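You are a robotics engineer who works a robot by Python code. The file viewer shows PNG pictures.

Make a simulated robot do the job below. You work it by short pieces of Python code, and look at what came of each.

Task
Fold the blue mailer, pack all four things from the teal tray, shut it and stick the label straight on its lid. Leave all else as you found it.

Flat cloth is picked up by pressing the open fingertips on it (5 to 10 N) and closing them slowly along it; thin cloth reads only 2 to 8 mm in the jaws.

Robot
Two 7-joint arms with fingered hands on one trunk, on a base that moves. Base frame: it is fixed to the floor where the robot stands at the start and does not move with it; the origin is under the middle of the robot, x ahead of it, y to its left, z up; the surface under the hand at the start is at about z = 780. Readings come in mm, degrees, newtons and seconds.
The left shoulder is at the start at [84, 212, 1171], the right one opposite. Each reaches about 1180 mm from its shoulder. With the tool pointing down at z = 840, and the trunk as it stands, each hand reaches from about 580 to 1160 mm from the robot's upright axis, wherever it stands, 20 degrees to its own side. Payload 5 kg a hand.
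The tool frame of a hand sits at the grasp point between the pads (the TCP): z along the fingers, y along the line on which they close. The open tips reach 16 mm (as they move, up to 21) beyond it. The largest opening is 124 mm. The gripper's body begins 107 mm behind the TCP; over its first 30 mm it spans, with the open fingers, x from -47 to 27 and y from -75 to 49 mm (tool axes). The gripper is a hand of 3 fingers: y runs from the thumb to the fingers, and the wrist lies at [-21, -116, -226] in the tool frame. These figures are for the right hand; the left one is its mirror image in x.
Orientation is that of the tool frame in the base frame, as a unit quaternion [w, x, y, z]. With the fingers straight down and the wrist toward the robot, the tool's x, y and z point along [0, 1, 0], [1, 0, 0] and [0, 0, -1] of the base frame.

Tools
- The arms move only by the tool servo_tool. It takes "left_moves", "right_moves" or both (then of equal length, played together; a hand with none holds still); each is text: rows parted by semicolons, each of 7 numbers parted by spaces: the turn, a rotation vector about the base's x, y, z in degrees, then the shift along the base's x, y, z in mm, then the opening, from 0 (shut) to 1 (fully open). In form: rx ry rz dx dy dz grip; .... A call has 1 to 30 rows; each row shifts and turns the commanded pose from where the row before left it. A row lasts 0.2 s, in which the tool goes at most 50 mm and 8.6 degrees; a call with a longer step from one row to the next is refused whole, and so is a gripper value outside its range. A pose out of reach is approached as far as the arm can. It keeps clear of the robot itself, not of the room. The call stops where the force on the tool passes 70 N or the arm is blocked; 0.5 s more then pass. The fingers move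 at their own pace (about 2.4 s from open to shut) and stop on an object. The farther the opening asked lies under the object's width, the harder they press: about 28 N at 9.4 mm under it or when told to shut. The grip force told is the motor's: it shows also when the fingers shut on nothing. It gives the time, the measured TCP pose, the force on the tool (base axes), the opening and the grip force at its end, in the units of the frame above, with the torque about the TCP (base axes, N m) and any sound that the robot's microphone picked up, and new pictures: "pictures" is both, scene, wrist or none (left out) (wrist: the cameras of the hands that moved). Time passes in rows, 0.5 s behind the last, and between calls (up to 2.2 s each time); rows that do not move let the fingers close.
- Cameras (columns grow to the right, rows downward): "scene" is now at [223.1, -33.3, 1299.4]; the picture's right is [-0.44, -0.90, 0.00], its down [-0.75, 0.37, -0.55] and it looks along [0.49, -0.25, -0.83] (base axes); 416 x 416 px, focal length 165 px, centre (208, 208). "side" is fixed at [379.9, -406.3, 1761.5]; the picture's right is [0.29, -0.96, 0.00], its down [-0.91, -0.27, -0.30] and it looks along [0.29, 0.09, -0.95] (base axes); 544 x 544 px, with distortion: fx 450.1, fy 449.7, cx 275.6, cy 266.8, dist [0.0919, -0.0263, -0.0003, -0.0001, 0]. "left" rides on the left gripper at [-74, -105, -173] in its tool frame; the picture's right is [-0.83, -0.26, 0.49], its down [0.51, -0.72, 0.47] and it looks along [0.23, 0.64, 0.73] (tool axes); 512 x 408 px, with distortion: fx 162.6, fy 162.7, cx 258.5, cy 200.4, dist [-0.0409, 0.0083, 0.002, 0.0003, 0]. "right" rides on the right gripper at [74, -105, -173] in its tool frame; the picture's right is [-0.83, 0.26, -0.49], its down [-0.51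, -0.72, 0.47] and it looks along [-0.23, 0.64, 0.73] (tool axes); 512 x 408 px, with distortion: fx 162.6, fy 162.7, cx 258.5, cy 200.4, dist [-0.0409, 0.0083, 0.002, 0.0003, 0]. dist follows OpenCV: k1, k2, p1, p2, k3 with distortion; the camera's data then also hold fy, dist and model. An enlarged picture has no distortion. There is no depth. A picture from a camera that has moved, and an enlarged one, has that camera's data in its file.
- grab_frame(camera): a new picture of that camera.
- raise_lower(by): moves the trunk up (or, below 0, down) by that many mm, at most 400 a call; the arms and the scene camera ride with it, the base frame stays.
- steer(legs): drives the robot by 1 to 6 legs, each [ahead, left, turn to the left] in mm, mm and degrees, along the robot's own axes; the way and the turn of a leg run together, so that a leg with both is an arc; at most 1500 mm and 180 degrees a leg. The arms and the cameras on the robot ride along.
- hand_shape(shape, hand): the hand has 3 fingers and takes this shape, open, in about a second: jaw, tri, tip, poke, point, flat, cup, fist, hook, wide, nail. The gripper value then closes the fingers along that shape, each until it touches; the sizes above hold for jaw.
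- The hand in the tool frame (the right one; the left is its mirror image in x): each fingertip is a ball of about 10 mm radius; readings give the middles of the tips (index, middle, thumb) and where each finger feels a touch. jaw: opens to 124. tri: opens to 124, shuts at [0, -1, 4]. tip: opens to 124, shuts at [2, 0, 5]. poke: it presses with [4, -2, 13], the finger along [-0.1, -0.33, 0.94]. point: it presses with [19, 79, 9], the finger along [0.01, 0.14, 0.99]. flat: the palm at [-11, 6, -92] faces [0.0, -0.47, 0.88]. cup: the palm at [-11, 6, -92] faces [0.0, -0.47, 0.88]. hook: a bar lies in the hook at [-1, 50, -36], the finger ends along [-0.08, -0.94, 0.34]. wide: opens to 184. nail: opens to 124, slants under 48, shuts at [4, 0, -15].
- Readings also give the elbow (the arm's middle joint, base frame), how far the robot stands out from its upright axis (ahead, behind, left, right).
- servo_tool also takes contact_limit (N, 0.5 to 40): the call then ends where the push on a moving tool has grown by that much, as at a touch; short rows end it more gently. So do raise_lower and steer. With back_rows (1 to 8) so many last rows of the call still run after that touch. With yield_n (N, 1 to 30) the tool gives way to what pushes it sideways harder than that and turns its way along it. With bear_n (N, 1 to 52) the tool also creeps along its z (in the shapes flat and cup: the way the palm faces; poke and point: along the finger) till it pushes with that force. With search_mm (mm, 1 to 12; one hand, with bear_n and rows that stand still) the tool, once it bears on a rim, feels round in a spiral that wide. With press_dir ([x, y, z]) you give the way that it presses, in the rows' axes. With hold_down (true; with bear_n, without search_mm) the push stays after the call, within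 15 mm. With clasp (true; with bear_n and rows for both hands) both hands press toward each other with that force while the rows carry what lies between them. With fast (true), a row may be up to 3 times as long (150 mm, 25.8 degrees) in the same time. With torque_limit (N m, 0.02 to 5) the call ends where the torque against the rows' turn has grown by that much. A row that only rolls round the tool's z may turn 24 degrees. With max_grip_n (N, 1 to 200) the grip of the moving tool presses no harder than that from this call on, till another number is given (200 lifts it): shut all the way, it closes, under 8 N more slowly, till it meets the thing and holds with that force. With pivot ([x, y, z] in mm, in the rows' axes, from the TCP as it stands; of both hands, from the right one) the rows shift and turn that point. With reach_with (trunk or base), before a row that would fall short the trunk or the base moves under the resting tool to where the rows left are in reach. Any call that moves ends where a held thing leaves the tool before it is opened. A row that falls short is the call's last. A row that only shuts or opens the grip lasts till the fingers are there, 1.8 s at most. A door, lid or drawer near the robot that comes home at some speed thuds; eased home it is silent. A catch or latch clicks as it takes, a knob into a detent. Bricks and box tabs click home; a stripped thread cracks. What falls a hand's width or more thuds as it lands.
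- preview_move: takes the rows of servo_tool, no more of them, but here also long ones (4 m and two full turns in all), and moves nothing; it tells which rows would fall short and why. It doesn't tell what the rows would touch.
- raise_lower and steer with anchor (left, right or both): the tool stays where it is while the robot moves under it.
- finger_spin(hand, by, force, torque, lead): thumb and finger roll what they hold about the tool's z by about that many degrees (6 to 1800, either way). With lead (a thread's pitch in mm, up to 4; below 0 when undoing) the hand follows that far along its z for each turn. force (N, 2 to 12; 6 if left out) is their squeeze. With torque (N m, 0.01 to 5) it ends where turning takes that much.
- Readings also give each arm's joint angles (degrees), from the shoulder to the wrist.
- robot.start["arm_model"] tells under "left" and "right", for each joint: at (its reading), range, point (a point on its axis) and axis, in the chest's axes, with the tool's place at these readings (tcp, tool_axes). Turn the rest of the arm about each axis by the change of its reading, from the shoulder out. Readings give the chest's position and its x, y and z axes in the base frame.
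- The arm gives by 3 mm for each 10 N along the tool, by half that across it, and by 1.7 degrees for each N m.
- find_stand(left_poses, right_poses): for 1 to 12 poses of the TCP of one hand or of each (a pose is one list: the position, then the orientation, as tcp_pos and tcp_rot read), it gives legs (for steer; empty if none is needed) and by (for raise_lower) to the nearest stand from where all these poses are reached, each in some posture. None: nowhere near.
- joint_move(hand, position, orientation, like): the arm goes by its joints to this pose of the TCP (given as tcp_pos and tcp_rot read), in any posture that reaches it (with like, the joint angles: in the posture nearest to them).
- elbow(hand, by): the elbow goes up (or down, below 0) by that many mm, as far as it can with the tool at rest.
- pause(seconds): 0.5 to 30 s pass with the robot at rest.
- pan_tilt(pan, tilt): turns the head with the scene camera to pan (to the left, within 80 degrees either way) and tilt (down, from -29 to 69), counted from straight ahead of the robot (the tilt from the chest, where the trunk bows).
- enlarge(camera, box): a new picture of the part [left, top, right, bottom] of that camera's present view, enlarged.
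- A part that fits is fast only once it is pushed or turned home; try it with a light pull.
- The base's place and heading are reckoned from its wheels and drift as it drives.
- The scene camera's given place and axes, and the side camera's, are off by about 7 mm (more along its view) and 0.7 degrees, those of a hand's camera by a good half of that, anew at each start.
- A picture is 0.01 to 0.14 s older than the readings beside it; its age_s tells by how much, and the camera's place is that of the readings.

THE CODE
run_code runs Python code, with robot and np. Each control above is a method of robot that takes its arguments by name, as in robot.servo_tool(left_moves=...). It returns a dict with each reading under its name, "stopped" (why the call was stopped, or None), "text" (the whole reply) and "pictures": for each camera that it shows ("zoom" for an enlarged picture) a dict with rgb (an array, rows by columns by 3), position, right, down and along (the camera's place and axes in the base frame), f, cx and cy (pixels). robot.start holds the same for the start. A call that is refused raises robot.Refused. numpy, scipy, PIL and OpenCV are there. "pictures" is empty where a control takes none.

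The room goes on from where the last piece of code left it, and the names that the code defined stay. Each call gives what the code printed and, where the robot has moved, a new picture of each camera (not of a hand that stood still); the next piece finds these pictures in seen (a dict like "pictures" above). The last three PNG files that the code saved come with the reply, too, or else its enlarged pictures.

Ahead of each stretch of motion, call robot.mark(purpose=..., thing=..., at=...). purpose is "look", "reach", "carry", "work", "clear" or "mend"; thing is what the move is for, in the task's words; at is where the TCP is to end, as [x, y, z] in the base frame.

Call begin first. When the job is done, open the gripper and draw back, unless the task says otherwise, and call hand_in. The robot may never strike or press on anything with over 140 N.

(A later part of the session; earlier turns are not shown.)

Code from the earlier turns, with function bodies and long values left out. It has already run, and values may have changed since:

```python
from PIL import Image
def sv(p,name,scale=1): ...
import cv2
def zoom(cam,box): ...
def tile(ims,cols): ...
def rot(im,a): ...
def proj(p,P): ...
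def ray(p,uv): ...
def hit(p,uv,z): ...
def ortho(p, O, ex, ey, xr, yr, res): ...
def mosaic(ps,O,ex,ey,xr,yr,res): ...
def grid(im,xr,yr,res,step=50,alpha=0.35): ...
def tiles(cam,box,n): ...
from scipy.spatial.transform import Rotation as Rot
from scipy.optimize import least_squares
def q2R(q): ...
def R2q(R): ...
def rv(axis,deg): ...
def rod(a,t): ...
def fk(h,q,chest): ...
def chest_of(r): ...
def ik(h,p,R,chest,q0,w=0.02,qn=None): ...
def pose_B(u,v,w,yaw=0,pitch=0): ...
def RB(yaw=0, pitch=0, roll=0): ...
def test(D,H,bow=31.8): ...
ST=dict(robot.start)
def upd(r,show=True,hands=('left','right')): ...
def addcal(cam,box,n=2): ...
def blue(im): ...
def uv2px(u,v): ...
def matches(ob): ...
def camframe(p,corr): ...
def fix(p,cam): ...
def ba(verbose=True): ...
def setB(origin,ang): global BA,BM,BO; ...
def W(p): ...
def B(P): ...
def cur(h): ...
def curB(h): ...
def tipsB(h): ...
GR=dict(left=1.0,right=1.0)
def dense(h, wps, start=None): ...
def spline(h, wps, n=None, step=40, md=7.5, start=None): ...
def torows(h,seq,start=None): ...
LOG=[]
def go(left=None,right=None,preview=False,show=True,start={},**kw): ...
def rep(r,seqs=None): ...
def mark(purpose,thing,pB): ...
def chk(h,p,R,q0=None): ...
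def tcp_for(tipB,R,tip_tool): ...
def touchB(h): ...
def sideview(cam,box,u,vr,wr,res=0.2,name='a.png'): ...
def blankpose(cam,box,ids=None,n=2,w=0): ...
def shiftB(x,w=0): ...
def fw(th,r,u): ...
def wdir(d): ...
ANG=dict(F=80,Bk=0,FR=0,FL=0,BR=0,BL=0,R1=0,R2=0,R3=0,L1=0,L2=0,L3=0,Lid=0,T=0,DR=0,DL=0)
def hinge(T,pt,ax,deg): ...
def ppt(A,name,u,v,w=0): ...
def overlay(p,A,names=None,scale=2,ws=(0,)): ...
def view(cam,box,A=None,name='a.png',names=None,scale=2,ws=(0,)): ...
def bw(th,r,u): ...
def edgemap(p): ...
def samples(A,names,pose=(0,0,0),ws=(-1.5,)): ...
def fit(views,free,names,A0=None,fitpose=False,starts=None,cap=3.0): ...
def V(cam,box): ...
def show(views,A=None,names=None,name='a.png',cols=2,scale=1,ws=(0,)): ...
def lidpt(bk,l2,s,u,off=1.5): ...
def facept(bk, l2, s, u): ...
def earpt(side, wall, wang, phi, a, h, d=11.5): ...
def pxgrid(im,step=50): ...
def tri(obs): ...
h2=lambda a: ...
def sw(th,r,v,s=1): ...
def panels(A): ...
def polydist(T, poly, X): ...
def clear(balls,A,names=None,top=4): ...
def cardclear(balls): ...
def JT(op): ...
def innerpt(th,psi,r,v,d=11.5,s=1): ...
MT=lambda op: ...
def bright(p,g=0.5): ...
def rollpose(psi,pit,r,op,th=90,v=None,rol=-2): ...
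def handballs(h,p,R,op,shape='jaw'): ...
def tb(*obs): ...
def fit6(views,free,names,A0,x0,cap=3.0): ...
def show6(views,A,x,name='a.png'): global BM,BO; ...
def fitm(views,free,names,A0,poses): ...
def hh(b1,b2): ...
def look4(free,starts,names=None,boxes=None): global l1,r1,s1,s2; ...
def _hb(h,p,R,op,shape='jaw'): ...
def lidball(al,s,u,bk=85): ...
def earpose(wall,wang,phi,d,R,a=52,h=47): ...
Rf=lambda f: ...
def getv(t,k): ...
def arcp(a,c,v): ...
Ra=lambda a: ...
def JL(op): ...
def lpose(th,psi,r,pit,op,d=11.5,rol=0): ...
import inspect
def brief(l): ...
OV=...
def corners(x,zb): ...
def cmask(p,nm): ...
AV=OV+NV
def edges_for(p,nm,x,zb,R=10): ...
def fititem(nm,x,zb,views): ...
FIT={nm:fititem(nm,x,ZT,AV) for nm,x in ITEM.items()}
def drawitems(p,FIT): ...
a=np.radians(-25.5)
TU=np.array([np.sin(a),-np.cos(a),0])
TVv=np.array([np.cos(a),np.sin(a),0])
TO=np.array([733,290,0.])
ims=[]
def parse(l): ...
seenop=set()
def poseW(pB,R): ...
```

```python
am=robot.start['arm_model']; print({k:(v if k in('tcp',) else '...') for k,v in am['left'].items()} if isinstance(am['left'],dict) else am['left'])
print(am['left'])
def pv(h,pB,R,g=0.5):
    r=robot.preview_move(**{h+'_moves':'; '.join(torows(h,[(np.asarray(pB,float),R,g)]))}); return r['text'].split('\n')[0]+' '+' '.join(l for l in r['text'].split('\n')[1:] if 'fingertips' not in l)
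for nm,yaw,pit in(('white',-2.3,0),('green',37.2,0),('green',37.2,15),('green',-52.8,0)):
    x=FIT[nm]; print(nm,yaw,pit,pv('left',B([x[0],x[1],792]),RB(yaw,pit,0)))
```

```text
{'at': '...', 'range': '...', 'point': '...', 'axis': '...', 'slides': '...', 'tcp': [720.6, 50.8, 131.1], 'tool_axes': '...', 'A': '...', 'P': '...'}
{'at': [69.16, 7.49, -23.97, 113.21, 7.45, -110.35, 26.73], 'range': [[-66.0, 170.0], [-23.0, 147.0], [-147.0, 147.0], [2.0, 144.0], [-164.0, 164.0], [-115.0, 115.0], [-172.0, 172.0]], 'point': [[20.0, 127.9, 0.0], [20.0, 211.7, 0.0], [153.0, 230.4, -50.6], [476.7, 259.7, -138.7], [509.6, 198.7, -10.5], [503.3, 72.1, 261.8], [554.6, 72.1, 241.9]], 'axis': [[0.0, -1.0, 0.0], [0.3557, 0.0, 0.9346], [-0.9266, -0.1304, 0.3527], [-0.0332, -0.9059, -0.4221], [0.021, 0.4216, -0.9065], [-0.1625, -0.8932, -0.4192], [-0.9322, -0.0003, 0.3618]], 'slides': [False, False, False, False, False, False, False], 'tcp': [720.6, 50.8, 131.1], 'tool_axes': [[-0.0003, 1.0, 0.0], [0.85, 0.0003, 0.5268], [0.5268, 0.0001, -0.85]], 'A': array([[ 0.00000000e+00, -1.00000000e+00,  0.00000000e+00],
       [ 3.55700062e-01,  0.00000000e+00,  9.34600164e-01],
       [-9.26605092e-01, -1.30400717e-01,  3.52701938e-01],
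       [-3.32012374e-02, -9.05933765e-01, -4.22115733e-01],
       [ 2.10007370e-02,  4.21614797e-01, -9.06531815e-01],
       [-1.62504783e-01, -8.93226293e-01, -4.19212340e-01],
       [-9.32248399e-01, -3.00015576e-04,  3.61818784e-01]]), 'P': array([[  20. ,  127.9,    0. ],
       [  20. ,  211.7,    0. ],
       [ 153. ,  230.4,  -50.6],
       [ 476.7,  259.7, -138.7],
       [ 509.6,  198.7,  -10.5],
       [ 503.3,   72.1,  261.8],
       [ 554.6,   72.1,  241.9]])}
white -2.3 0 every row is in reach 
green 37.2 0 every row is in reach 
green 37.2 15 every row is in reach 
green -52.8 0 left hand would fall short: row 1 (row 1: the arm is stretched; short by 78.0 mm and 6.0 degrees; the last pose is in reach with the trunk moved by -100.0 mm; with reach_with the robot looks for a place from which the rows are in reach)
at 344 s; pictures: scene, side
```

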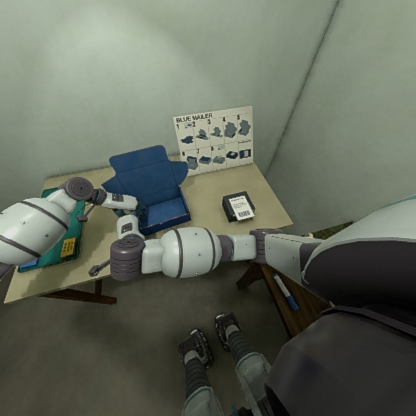

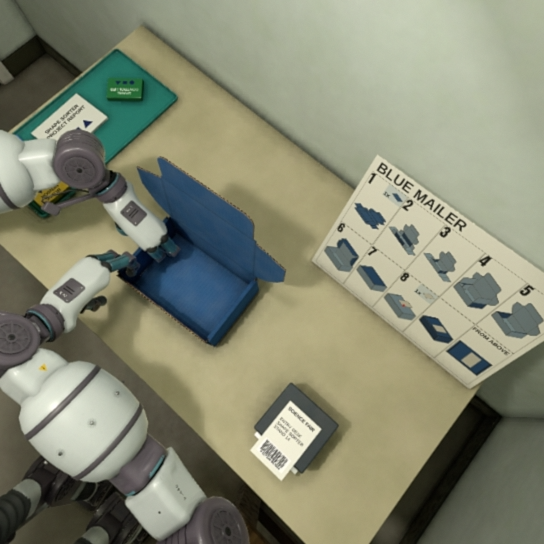

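```python
pl,Rl=curB('left'); pr,Rr=curB('right')
def itemB(nm): x=FIT[nm]; return B([x[0],x[1],783.3]),x[2]-BA
cw,yw=itemB('white'); Rw=RB(yw,0,0)
GR['left']=0.33
sl=[(pl,Rl,0.33)]*2
sl+=spline('left',[((-119,13,70),RB(-90,0,0),0.33),((-135,8,120),RB(-86,0,0),0.33),((-290,30,140),RB(-48,0,0),0.8),((-460,115,95),RB(-8,0,0),1.0),((cw[0],cw[1],50),Rw,1.0)],step=42,start=sl[-1])
sr=spline('right',[((-104,-103,120),RB(2,10,0),0.5),((40,-100,190),RB(38,6,0),0.5),((235,-15,250),RB(90,0,0),0.5)],step=34)
n=max(len(sl),len(sr)); print(len(sl),len(sr))
for i in range(n):
    a=sl[min(i,len(sl)-1)]; b=sr[min(i,len(sr)-1)]
    bl=handballs('left',a[0],a[1],40 if i<8 else 124); br=handballs('right',b[0],b[1],62)
    print(a[0].round(0),clear(bl,ANG,top=1),b[0].round(0),clear(br,ANG,top=1),hh(bl,br)[0])
r=go(left=sl,right=sr,preview=True)
```

```text
17 13
[-119.   15.   25.] [(9.8, 'floor', 'middle', 23)] [-105. -103.  117.] [(30.4, 'L2', 'index', 11)] (26.4, 'palm', 'middle')
[-119.   15.   25.] [(9.8, 'floor', 'middle', 23)] [ -91. -103.  138.] [(50.5, 'L2', 'index', 11)] (28.6, 'palm', 'middle')
[-119.   13.   65.] [(13.3, 'L3', 'index', 11)] [ -64. -102.  154.] [(69.3, 'front', 'index', 11)] (29.0, 'palm', 'index')
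[-128.    9.  109.] [(18.7, 'L2', 'middle', 23)] [ -29. -102.  168.] [(81.7, 'front', 'index', 11)] (41.9, 'index', 'index')
[-145.    8.  124.] [(29.8, 'L1', 'middle', 23)] [   8. -101.  179.] [(92.5, 'front', 'index', 11)] (76.1, 'index', 'index')
[-169.   10.  130.] [(39.5, 'L1', 'index', 11)] [  41. -100.  190.] [(102.6, 'front', 'index', 11)] (124.8, 'index', 'index')
[-199.   14.  135.] [(35.8, 'DL', 'middle', 15)] [ 69. -97. 201.] [(112.5, 'front', 'index', 11)] (178.5, 'index', 'index')
[-232.   19.  138.] [(31.0, 'DL', 'middle', 15)] [ 98. -90. 211.] [(121.2, 'R1', 'thumb', 39)] (236.3, 'index', 'index')
[-265.   25.  140.] [(27.7, 'DL', 'middle', 19)] [126. -79. 221.] [(129.9, 'R2', 'middle', 23)] (286.6, 'index', 'index')
[-296.   31.  140.] [(50.0, 'DL', 'index', 7)] [153. -66. 229.] [(125.2, 'DR', 'middle', 19)] (346.5, 'index', 'index')
[-327.   42.  138.] [(83.5, 'DL', 'index', 5)] [181. -51. 237.] [(117.6, 'DR', 'middle', 19)] (408.0, 'index', 'middle')
[-358.   57.  132.] [(121.4, 'DL', 'index', 3)] [208. -33. 244.] [(110.3, 'DR', 'middle', 23)] (470.6, 'index', 'middle')
[-389.   74.  124.] [(162.7, 'DL', 'index', 3)] [235. -15. 250.] [(102.6, 'DR', 'middle', 23)] (515.8, 'cam', 'index')
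[-420.   92.  113.] [(204.6, 'DL', 'palm', 45)] [235. -15. 250.] [(102.6, 'DR', 'middle', 23)] (529.9, 'cam', 'index')
[-448.  109.  101.] [(233.1, 'DL', 'cam', 53)] [235. -15. 250.] [(102.6, 'DR', 'middle', 23)] (543.7, 'cam', 'middle')
[-474.  123.   83.] [(234.1, 'DL', 'cam', 53)] [235. -15. 250.] [(102.6, 'DR', 'middle', 23)] (559.9, 'cam', 'middle')
[-498.  136.   50.] [(237.9, 'DL', 'cam', 53)] [235. -15. 250.] [(102.6, 'DR', 'middle', 23)] (579.0, 'cam', 'middle')
17 rows; every row is in reach
left fingertips at the last pose, as now bent (base frame): [[891.0, 244.0, 828.0], [900.0, 266.0, 829.0], [869.0, 263.0, 831.0]]
right fingertips at the last pose, as now bent (base frame): [[495.0, -338.0, 1007.0], [517.0, -346.0, 1007.0], [475.0, -419.0, 1014.0]]
at 344 s; pictures: scene, side
```

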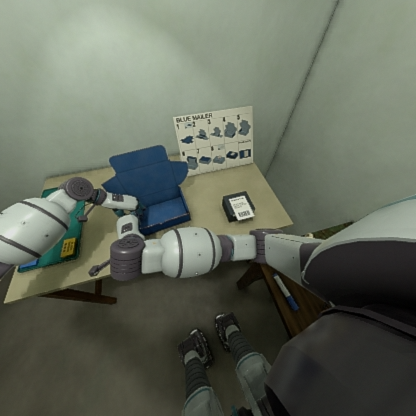

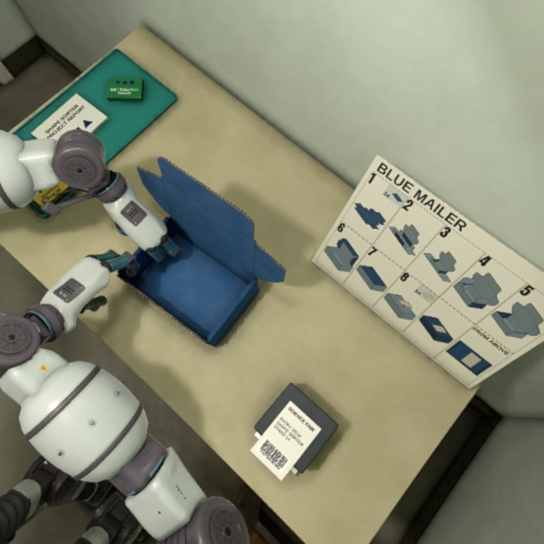

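```python
sl=[(pl,Rl,0.36)]*4
GR['left']=0.36
sl+=spline('left',[((-119,12,70),RB(-90,0,0),0.36),((-135,2,120),RB(-86,0,0),0.36),((-290,8,140),RB(-48,0,0),0.7),((-460,112,95),RB(-8,0,0),1.0),((cw[0],cw[1],50),Rw,1.0)],step=42,start=sl[-1])
mark('reach','project report booklet on the teal tray',(cw[0],cw[1],50))
r=go(left=sl,right=sr,max_grip_n=12)
r=robot.hand_shape(shape='wide',hand='left'); upd(r,False); GR['left']=1.0; rep(r,['left'])
look4(['F','Bk','Lid','T'],[{}],names=['floor','front','back','lid','tuck','R1','R3','DR','DL','L1','L3'],boxes=dict(side=[100,150,300,350],scene=[90,135,210,255],left=[330,40,512,240],right=[130,40,430,280]))
```

```text
t 349.3 stopped: None
  | left joints allow a turn about the tool's z of: [90.0, -160.0]
  | right joints allow a turn about the tool's z of: [120.0, -150.0]
left tcpB [-496.5  137.9   50.2] err [1.1 1.5 0.2] 0.5deg F [-0.1 -0.1  0.6] T [-0.03  0.01 -0.01] open 120.6 gf 0.0
   tips [[-485.5, 208.1, 46.6], [-509.6, 209.2, 45.7], [-498.8, 64.9, 48.2]] tool [[-8.4, 70.6, 4.2], [15.7, 70.8, 5.0], [-0.4, -73.0, 1.4]]
   q [63.8, 56.8, -58.9, 77.6, 62.2, -42.5, 12.4] elbowB [-569. -410.  369.]
right tcpB [235.8 -10.8 233. ] err [  0.8   4.2 -17. ] 3.5deg F [ 0.1 -0.5  0.6] T [-0.01 -0.01 -0.01] open 61.8 gf 0.0
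   tips [[195.7, -20.1, 225.5], [194.3, 3.8, 225.9], [277.3, -10.6, 232.3]] tool [[9.1, 40.5, 5.0], [-14.8, 41.7, 5.0], [0.1, -41.4, 3.1]]
   q [59.5, 59.7, -41.9, 112.9, 93.7, -77.2, -43.4] elbowB [ 633. -313.  376.]
t 350.2 stopped: None
left tcpB [-496.2  138.    50.3]  F [ 0.4 -0.6 -0.4] T [0.03 0.01 0.02] open 182.6 gf 0.1
   tips [[-485.0, 236.8, 68.4], [-508.8, 239.5, 67.3], [-498.7, 35.9, 67.6]] tool [[-7.7, 99.3, -17.3], [16.2, 101.1, -16.2], [-1.3, -102.0, -18.1]]
   q [63.8, 56.8, -58.9, 77.6, 62.2, -42.4, 12.4] elbowB [-569. -410.  369.]
fit {'F': 88.0, 'Bk': 84.4, 'Lid': -1.6, 'T': -0.0} [1.24 0.95 0.33] cost 1.26
at 350 s; pictures: scene, right, left, side, a.png
```

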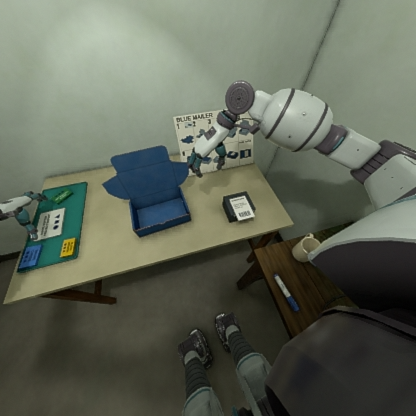

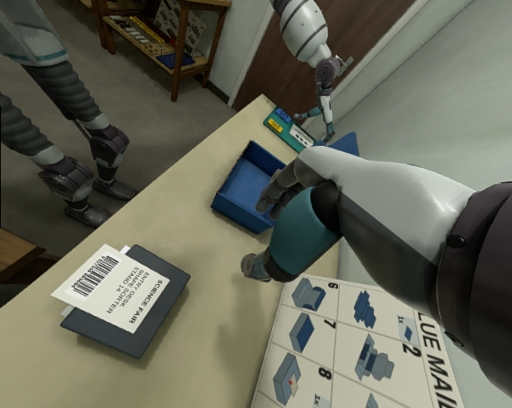

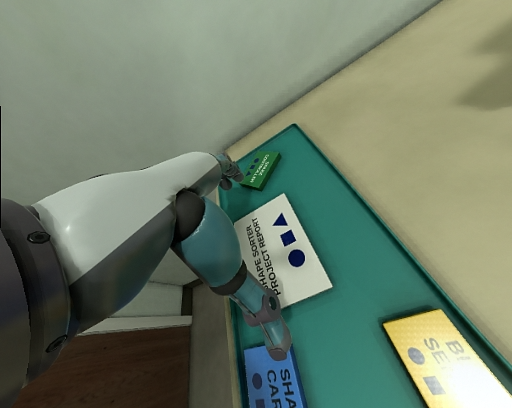

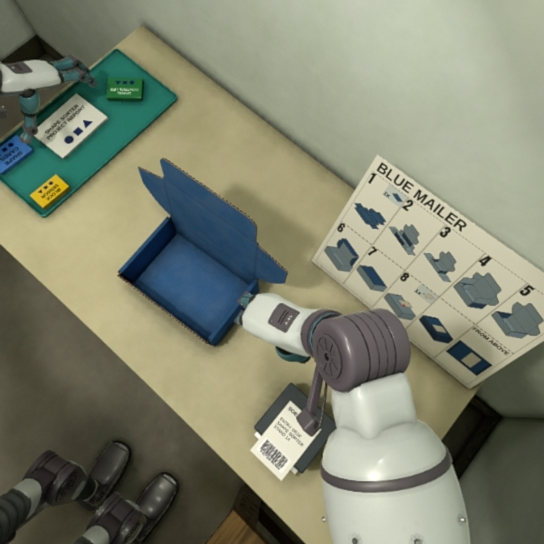

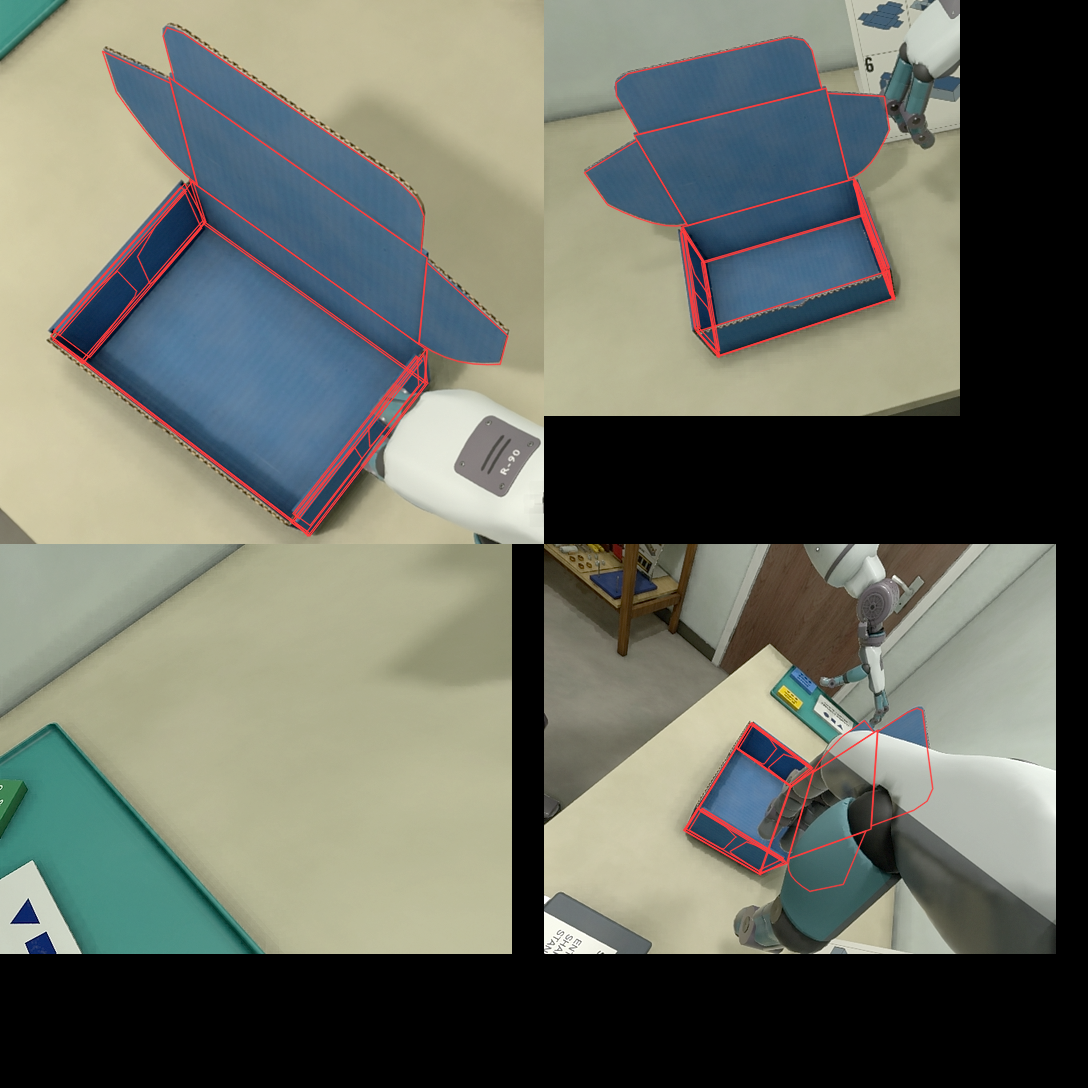

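```python
LV=[V('left',[215,175,365,325]),V('left',[225,135,300,200]),V('left',[360,290,512,408]),V('left',[225,320,335,408])]
SV=[V('side',[25,85,120,180]),V('side',[0,125,90,215])]
Image.fromarray(tile([drawitems(p,FIT) for p in LV+SV],3)).save('a.png')
F2={nm:fititem(nm,FIT[nm][:6],FIT[nm][6],AV+LV*2+SV) for nm in FIT}
```

```text
blue [763.9 355.4 -27.2  86.8  56.1 795.  783.3] h 11.7 rms 0.91 [19, 0, 32, 30, 51, 0, 0, 3, 0, 11, 63, 0, 5, 0, 0, 0, 56, 0, 0, 0, 56, 10, 35]
yellow [701.6 227.  -26.1  74.3  44.2 796.3 784.4] h 11.9 rms 0.80 [63, 0, 11, 28, 46, 1, 0, 5, 26, 27, 0, 72, 47, 0, 0, 46, 0, 0, 0, 46, 0, 5, 52]
white [880.5 258.1 -22.5 147.7 105.7 789.9 784.2] h 5.6 rms 0.94 [67, 32, 28, 35, 33, 54, 23, 49, 0, 1, 22, 21, 62, 58, 4, 0, 0, 58, 4, 0, 0, 93, 40]
green [1015.8  169.   -72.6   84.7   56.7  797.3  783.1] h 14.1 rms 1.00 [0, 32, 0, 0, 0, 26, 71, 16, 0, 0, 0, 0, 21, 10, 58, 0, 0, 10, 58, 0, 0, 13, 0]
at 350 s; pictures: a.png
```

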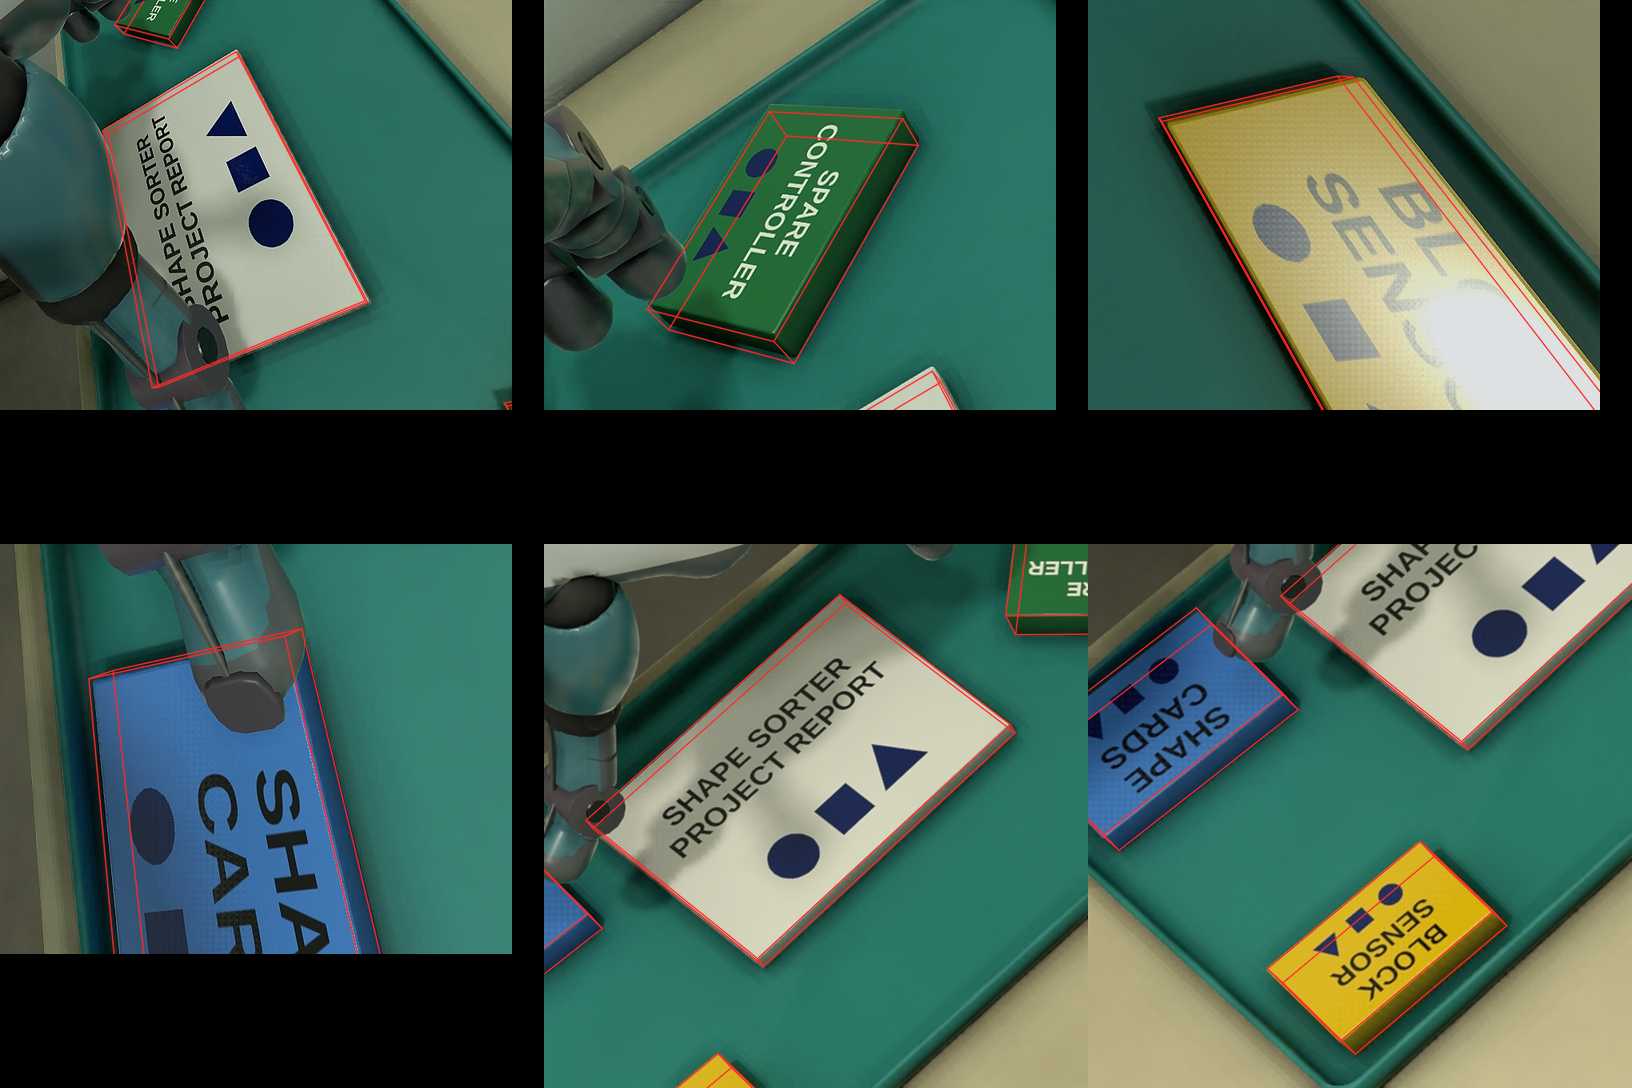

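```python
FIT=F2; cw,yw=itemB('white'); Rw=RB(yw,0,0); print(cw,yw)
pg=cw+Rw@np.array([-2,0,0]); 
mark('reach','project report booklet on the teal tray',(pg[0],pg[1],3))
seq=dense('left',[((pg[0],pg[1],13),Rw,0.853,10)])
r=go(left=seq)
r=go(left=dense('left',[((pg[0],pg[1],-1),Rw,0.853,2.0)]),contact_limit=2.5)
z=V('left',[200,160,380,330]); z2=V('side',[10,70,130,190]); Image.fromarray(tile([z['rgb'],z2['rgb']],2)).save('a.png')
```

```text
[-497.30280391  137.91584582    1.01353412] -2.638113422196774
t 351.6 stopped: None
  | left joints allow a turn about the tool's z of: [80.0, -160.0]
left tcpB [-496.9  136.1   14. ] err [-1.6 -1.7  1. ] 0.2deg F [-0.4 -0.5 -0.5] T [-0.01 -0.01 -0.01] open 159.9 gf 1.6
   tips [[-484.8, 224.2, 21.0], [-508.8, 225.4, 19.9], [-501.2, 46.5, 22.0]] tool [[-8.2, 88.6, -6.9], [15.8, 88.7, -5.8], [0.4, -89.7, -8.1]]
   q [61.9, 55.0, -59.1, 74.9, 61.5, -40.2, 11.5] elbowB [-562. -407.  355.]
t 353.3 stopped: stopped in row 6 (left hand): the force on the tool changed by as much as was asked; the commanded pose now lies on the row's line, as far along as the tool got
  | left_touch: [-, [9.5, 91.8, 5.7], -]
  | left joints allow a turn about the tool's z of: [80.0, -150.0]
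  | stopped in row 6 (left hand): the force on the tool changed by as much as was asked; the commanded pose now lies on the row's line, as far along as the tool got
left tcpB [-495.1  136.8    6.4] err [ 0.2 -1.   7.4] 0.3deg F [ 0.2 -0.5  0.6] T [ 0.06 -0.02 -0.01] open 157.7 gf 0.1
   tips [[-483.1, 225.0, 13.5], [-506.1, 225.2, 13.0], [-499.4, 47.2, 14.3]] tool [[-8.2, 88.6, -6.9], [14.8, 87.8, -6.3], [0.4, -89.7, -8.1]]
   q [62.4, 54.8, -60.8, 74.2, 61.6, -38.9, 12.0] elbowB [-564. -403.  355.]
at 353 s; pictures: scene, left, side, a.png
```

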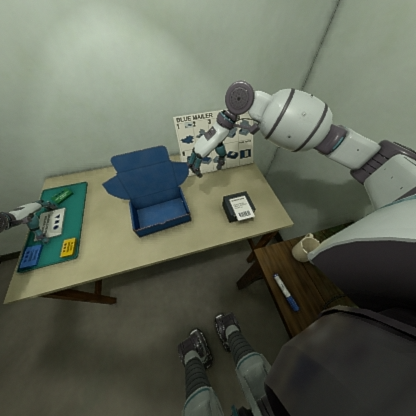

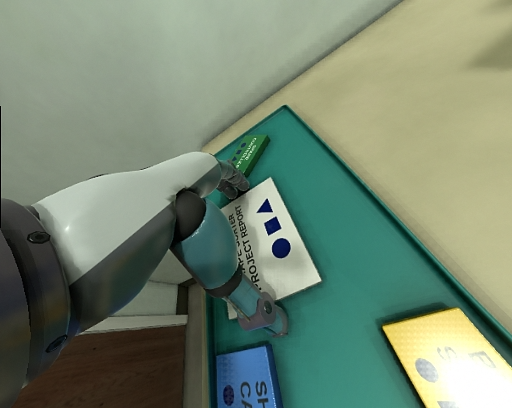

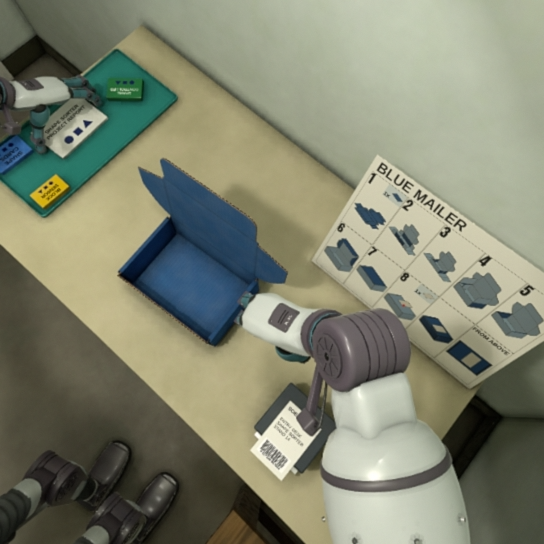

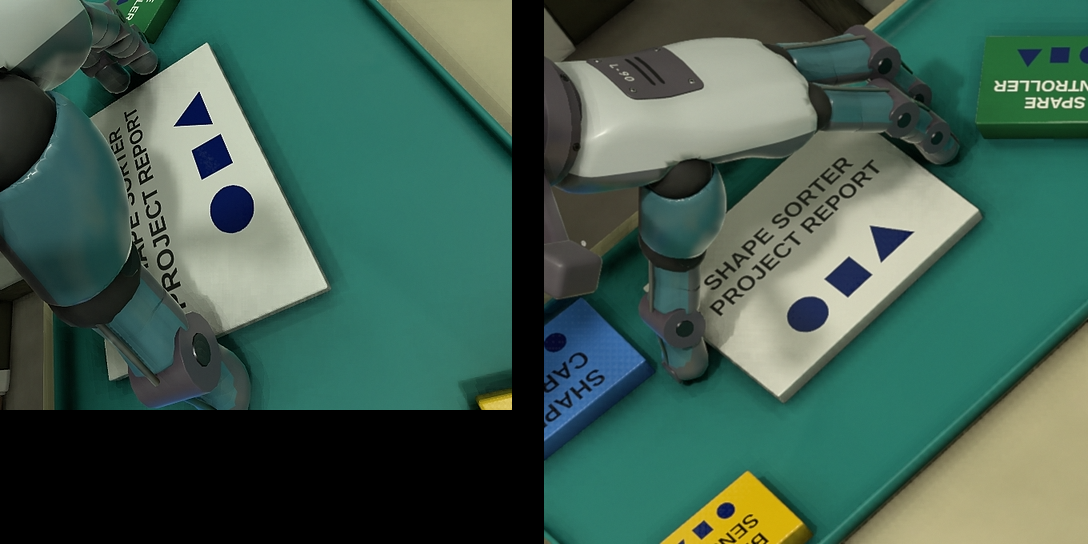

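```python
p,R=curB('left'); R1=RB(yw,0.6,0)
seq=[(p,R1,0.853)]*2+[(p,R1,0.70)]*5
r=go(left=seq,bear_n=4,max_grip_n=12)
z=V('left',[200,160,380,330]); z2=V('side',[10,70,130,190]); Image.fromarray(tile([z['rgb'],z2['rgb']],2)).save('a.png')
```

```text
t 355.2 stopped: None
  | left_mean force: [1.16, -0.12, 5.49]
  | left_touch: [[-9.5, 73.3, 1.1], [13.8, 84.7, 7.9], [-0.8, -74.8, -2.5]]
  | right_mean force: [-0.03, 0.02, 0.17]
  | left joints allow a turn about the tool's z of: [80.0, -150.0]
left tcpB [-494.6  138.2    9.9] err [0.6 1.4 3.5] 0.6deg F [-0.2  1.3  4.7] T [ 0.43  0.04 -0.03] open 144.0 gf 12.3
   tips [[-482.1, 217.9, 12.6], [-506.7, 221.1, 12.3], [-498.4, 55.3, 12.6]] tool [[-8.4, 80.3, -1.0], [16.3, 82.2, -0.7], [-0.4, -82.9, -4.4]]
   q [62.1, 55.1, -60.5, 74.5, 61.9, -38.0, 11.5] elbowB [-564. -404.  358.]
at 355 s; pictures: scene, left, side, a.png
```

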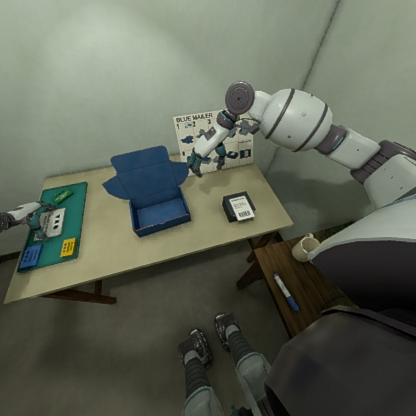

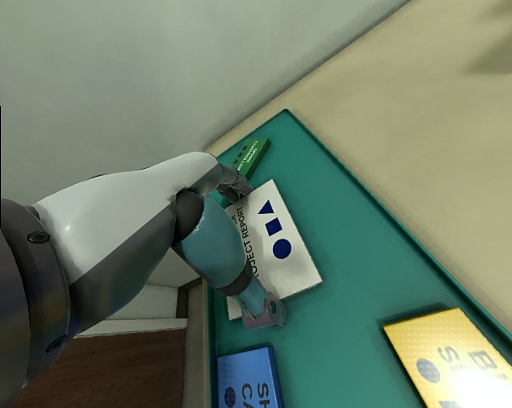

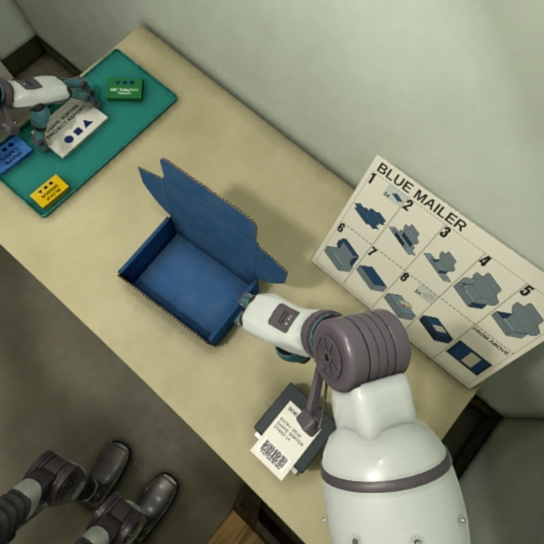

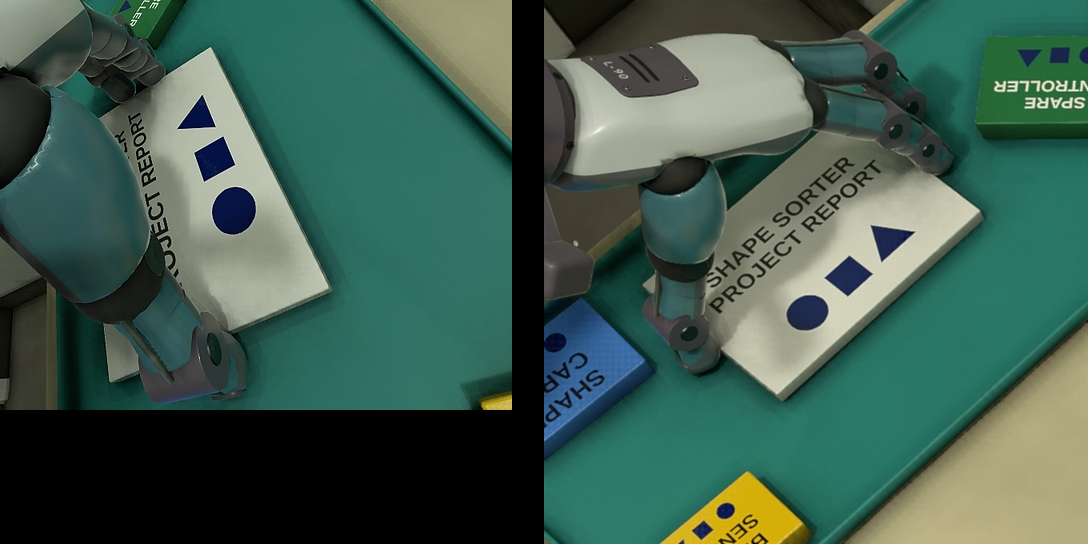

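```python
mark('carry','project report booklet into the blue mailer',(0,5,12))
p,R=curB('left'); R1=RB(yw,0.6,0)
seq=dense('left',[((p[0],p[1],p[2]+24),R,0.70,8),((p[0]+4,p[1]-3,p[2]+50),R,0.70,13)])
r=go(left=seq)
z=V('left',[200,160,380,330]); z2=V('side',[10,60,130,180]); z3=V('scene',[15,185,95,265]); z4=V('right',[270,90,350,160])
Image.fromarray(tile([z['rgb'],z2['rgb'],z3['rgb'],z4['rgb']],2)).save('a.png')
```

```text
t 356.8 stopped: stopped in row 6 (left hand): the held thing left the tool; the commanded pose is now the measured one
  | left joints allow a turn about the tool's z of: [90.0, -160.0]
  | stopped in row 6 (left hand): the held thing left the tool; the commanded pose is now the measured one
left tcpB [-493.6  136.7   41. ] err [ -3.    1.5 -18.9] 0.9deg F [-0.6  0.1  0.3] T [0. 0. 0.] open 134.7 gf 12.1
   tips [[-481.9, 208.4, 38.6], [-505.5, 214.3, 40.5], [-497.7, 60.7, 39.8]] tool [[-8.0, 72.2, 2.8], [15.9, 76.8, 0.8], [0.1, -76.1, 0.8]]
   q [63.3, 56.7, -59.4, 77.6, 62.3, -41.7, 12.2] elbowB [-575. -407.  368.]
at 357 s; pictures: scene, left, side, a.png
```

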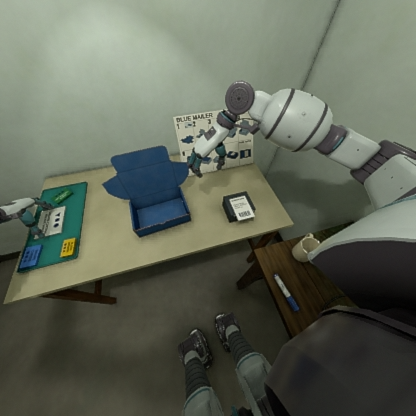

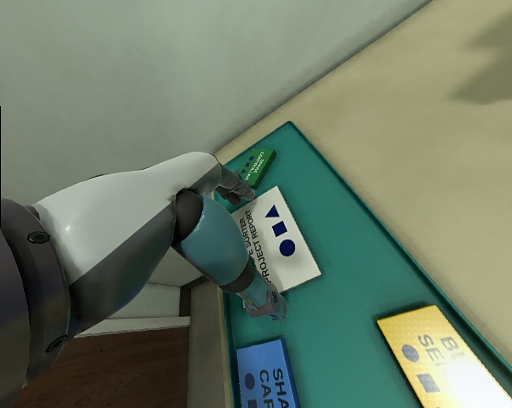

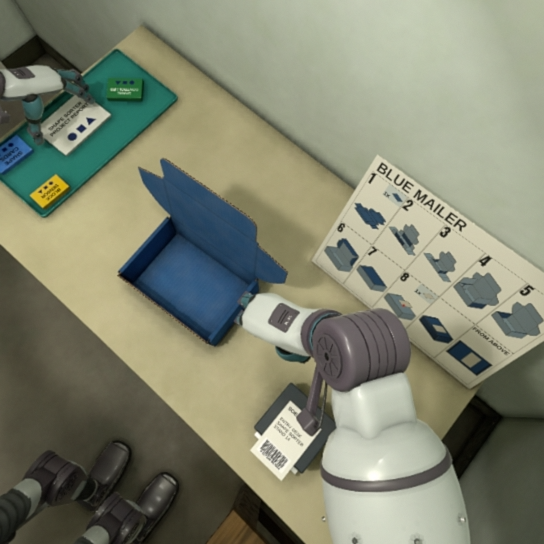

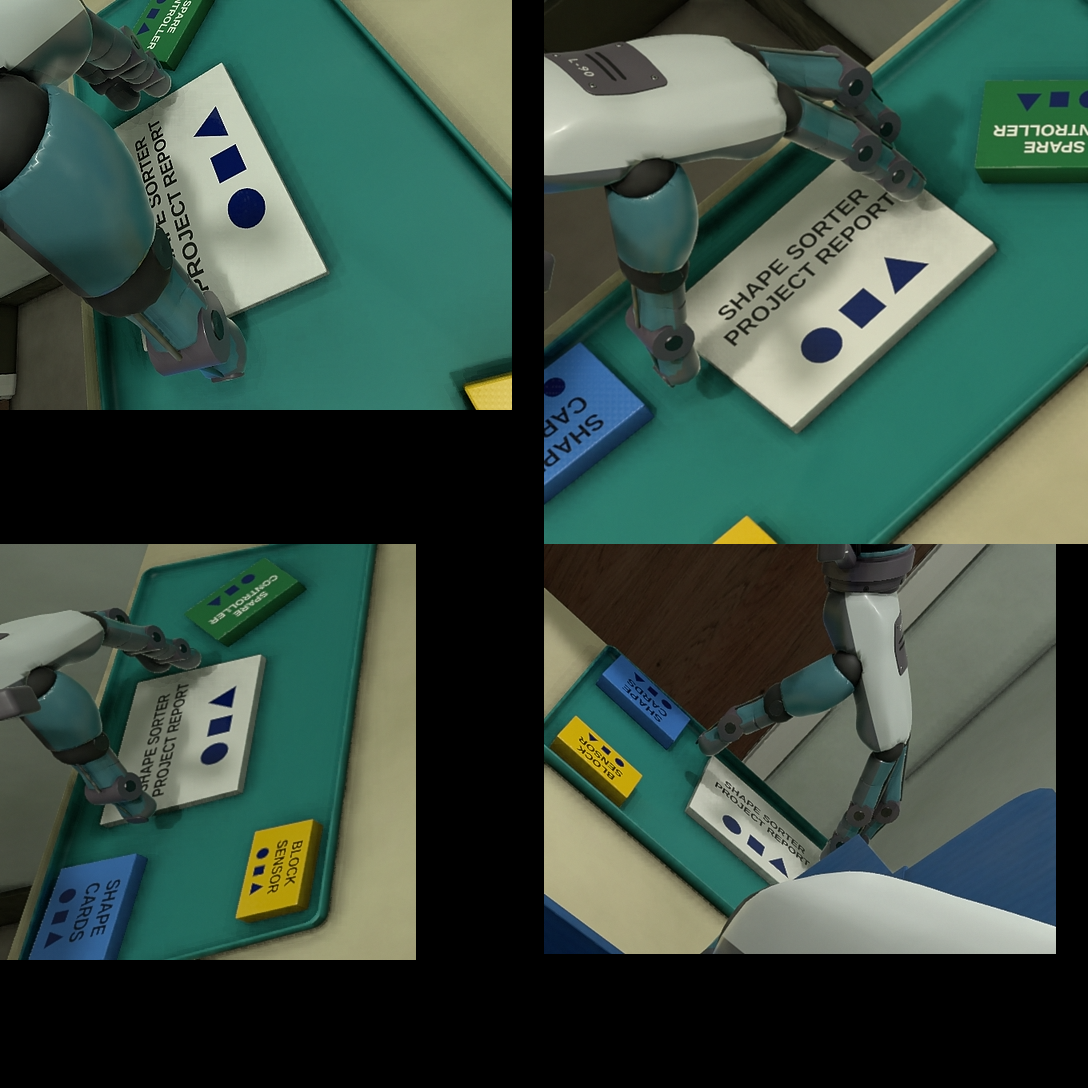

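```python
p,R=curB('left')
zs=[V('right',[292,112,337,148]),V('side',[20,65,110,155]),V('left',[240,270,310,330]),V('left',[205,155,275,215])]
ims=[]
for z in zs[:2]:
    im=ortho(z,W(p+R@np.array([-4,0,0])),BM@R[:,1],np.array([0,0,1.]),(-110,110),(-50,115),0.4).copy()
    for t in ST['left_fingertips']:
        c=(int((t[1]+110)/.4),int((115+t[2])/.4)); cv2.circle(im,c,25,(255,40,40),1)
    ims.append(im)
Image.fromarray(tile([(255*(i/255.)**0.6).astype(np.uint8) for i in ims]+[bright(z,0.6)['rgb'] for z in zs[2:]],2)).save('a.png')
WV=[V('left',[200,160,380,330]),V('side',[25,85,120,180]),V('scene',[25,200,80,250]),V('right',[290,125,330,157])]
xw=fititem('white',FIT['white'][:6],FIT['white'][6],WV)
Image.fromarray(tile([drawitems(q,{'white':xw}) for q in WV],2)).save('b.png')
```

```text
white [885.3 250.8 -23.1 143.6 102.6 796.7 789. ] h 7.7 rms 0.97 [42, 71, 55, 62]
at 357 s; pictures: a.png, b.png
```

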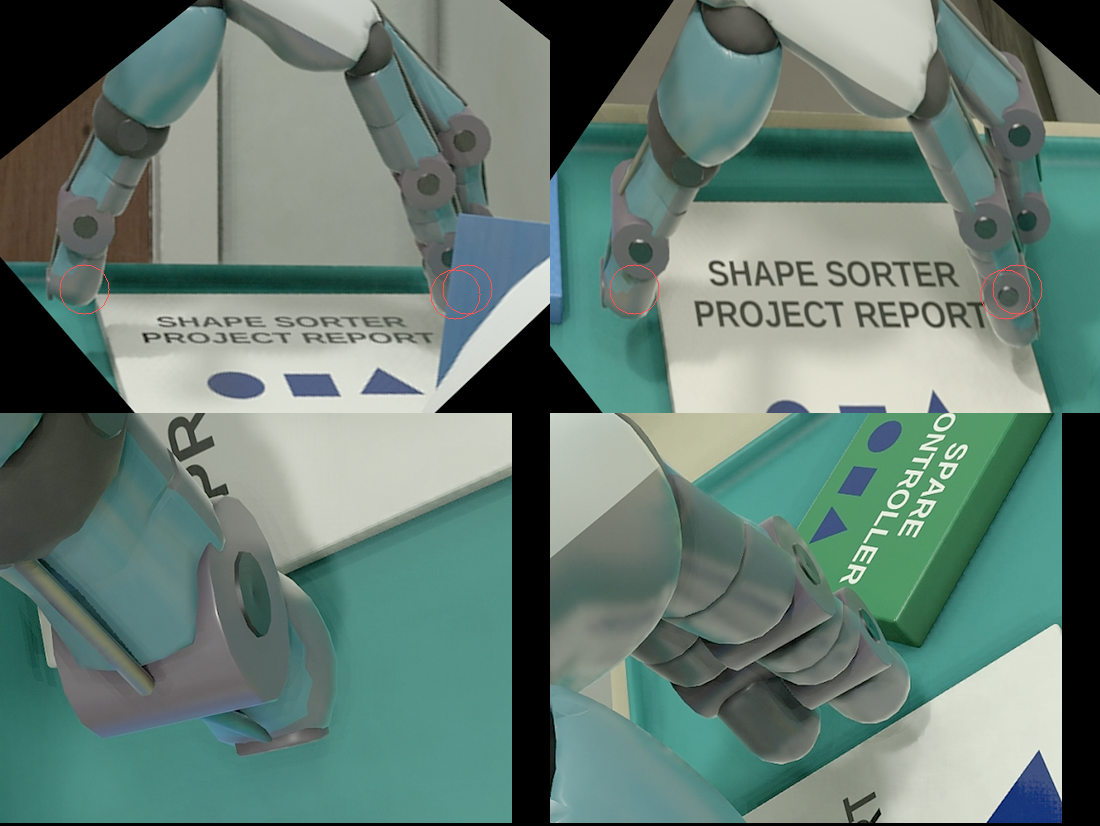

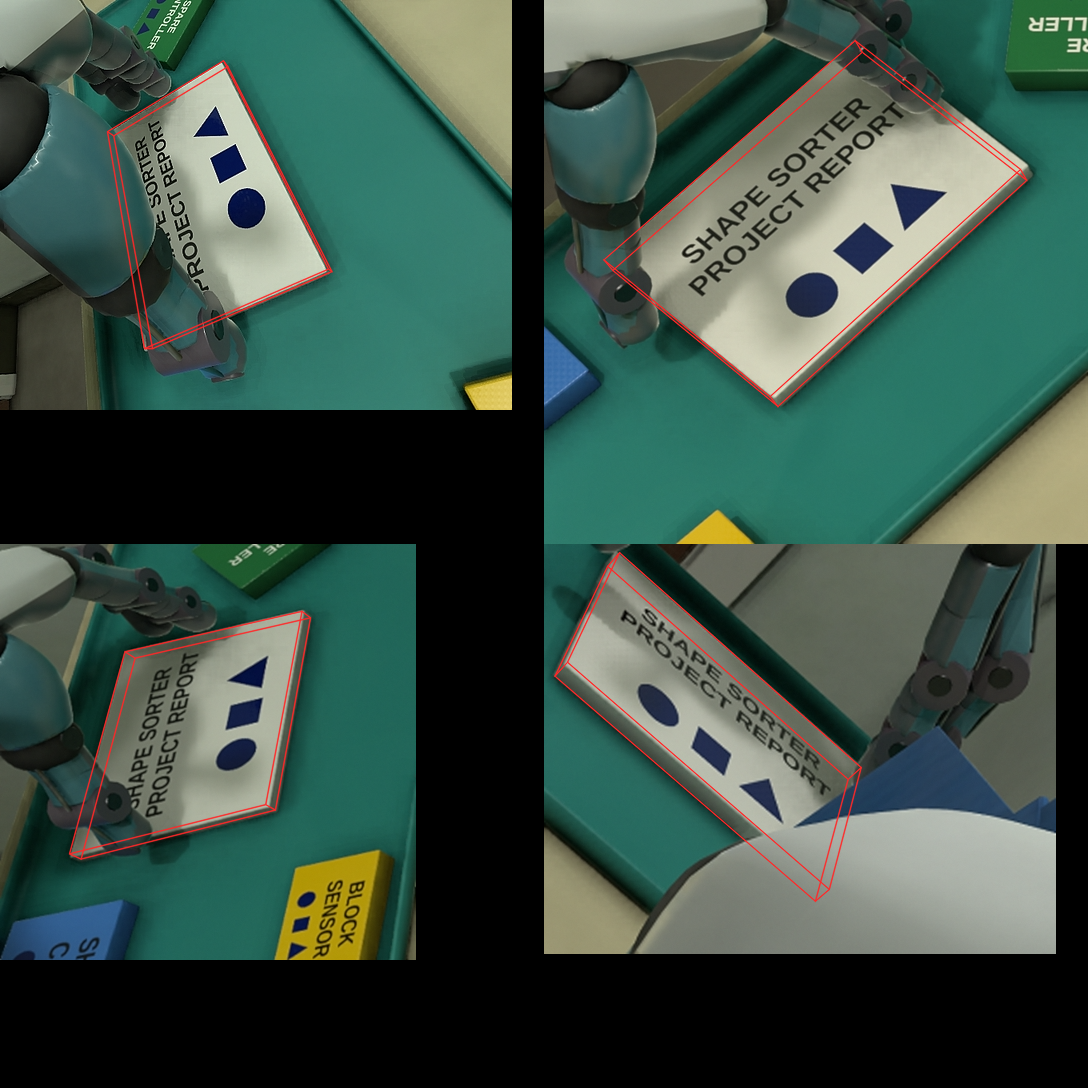

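```python
def fitpose(nm,x0,views,free=(0,1,2),Rs=(20,10,6),verbose=True):
    x=np.array(x0,float); free=list(free)
    def full(y):
        z=x.copy(); 
        for k,i in enumerate(free):
            if i==7: dz=y[k]-x[6]; z[5]+=dz; z[6]+=dz
            else: z[i]=y[k]
        return z
    for R in Rs:
        E=[(p,edges_for(p,nm,x[:6],x[6],R)) for p in views]
        def f(y):
            z=full(y); C=corners(z[:6],z[6]); out=[]
            for p,es in E:
                if not es: continue
                uv=proj(p,C); sc=np.linalg.norm(C.mean(0)-p['position'])/p['f']
                for i,j,q in es:
                    d=uv[j]-uv[i]; out.append(((q-uv[i])[0]*d[1]-(q-uv[i])[1]*d[0])/np.linalg.norm(d)*sc)
            return np.array(out)
        y0=[x[6] if i==7 else x[i] for i in free]
        s=least_squares(f,y0,loss='cauchy',f_scale=0.8); res=f(s.x); x=full(s.x)
    if verbose: print(nm,x.round(1),'med %.2f'%np.median(np.abs(res)),[len(e) for p,e in E],'B',B([x[0],x[1],x[6]]).round(1),round(x[2]-BA,1))
    return x
x0=FIT['white'].copy(); x0[:2]=[886,255]
xw=fitpose('white',x0,WV); fitpose('white',x0,WV,free=(0,1,2,7))
Z=V('side',[0,40,190,230])
Image.fromarray(tile([drawitems(q,dict(FIT,white=xw)) for q in WV[:3]+[Z]],2)).save('b.png')
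```

```text
white [890.1 253.8 -22.8 147.7 105.7 789.9 784.2] med 0.27 [40, 83, 51, 12] B [-496.5  148.5    1.9] -3.0
white [889.  252.7 -22.9 147.7 105.7 791.9 786.2] med 0.48 [39, 82, 53, 50] B [-495.2  147.8    4. ] -3.1
at 357 s; pictures: b.png
```

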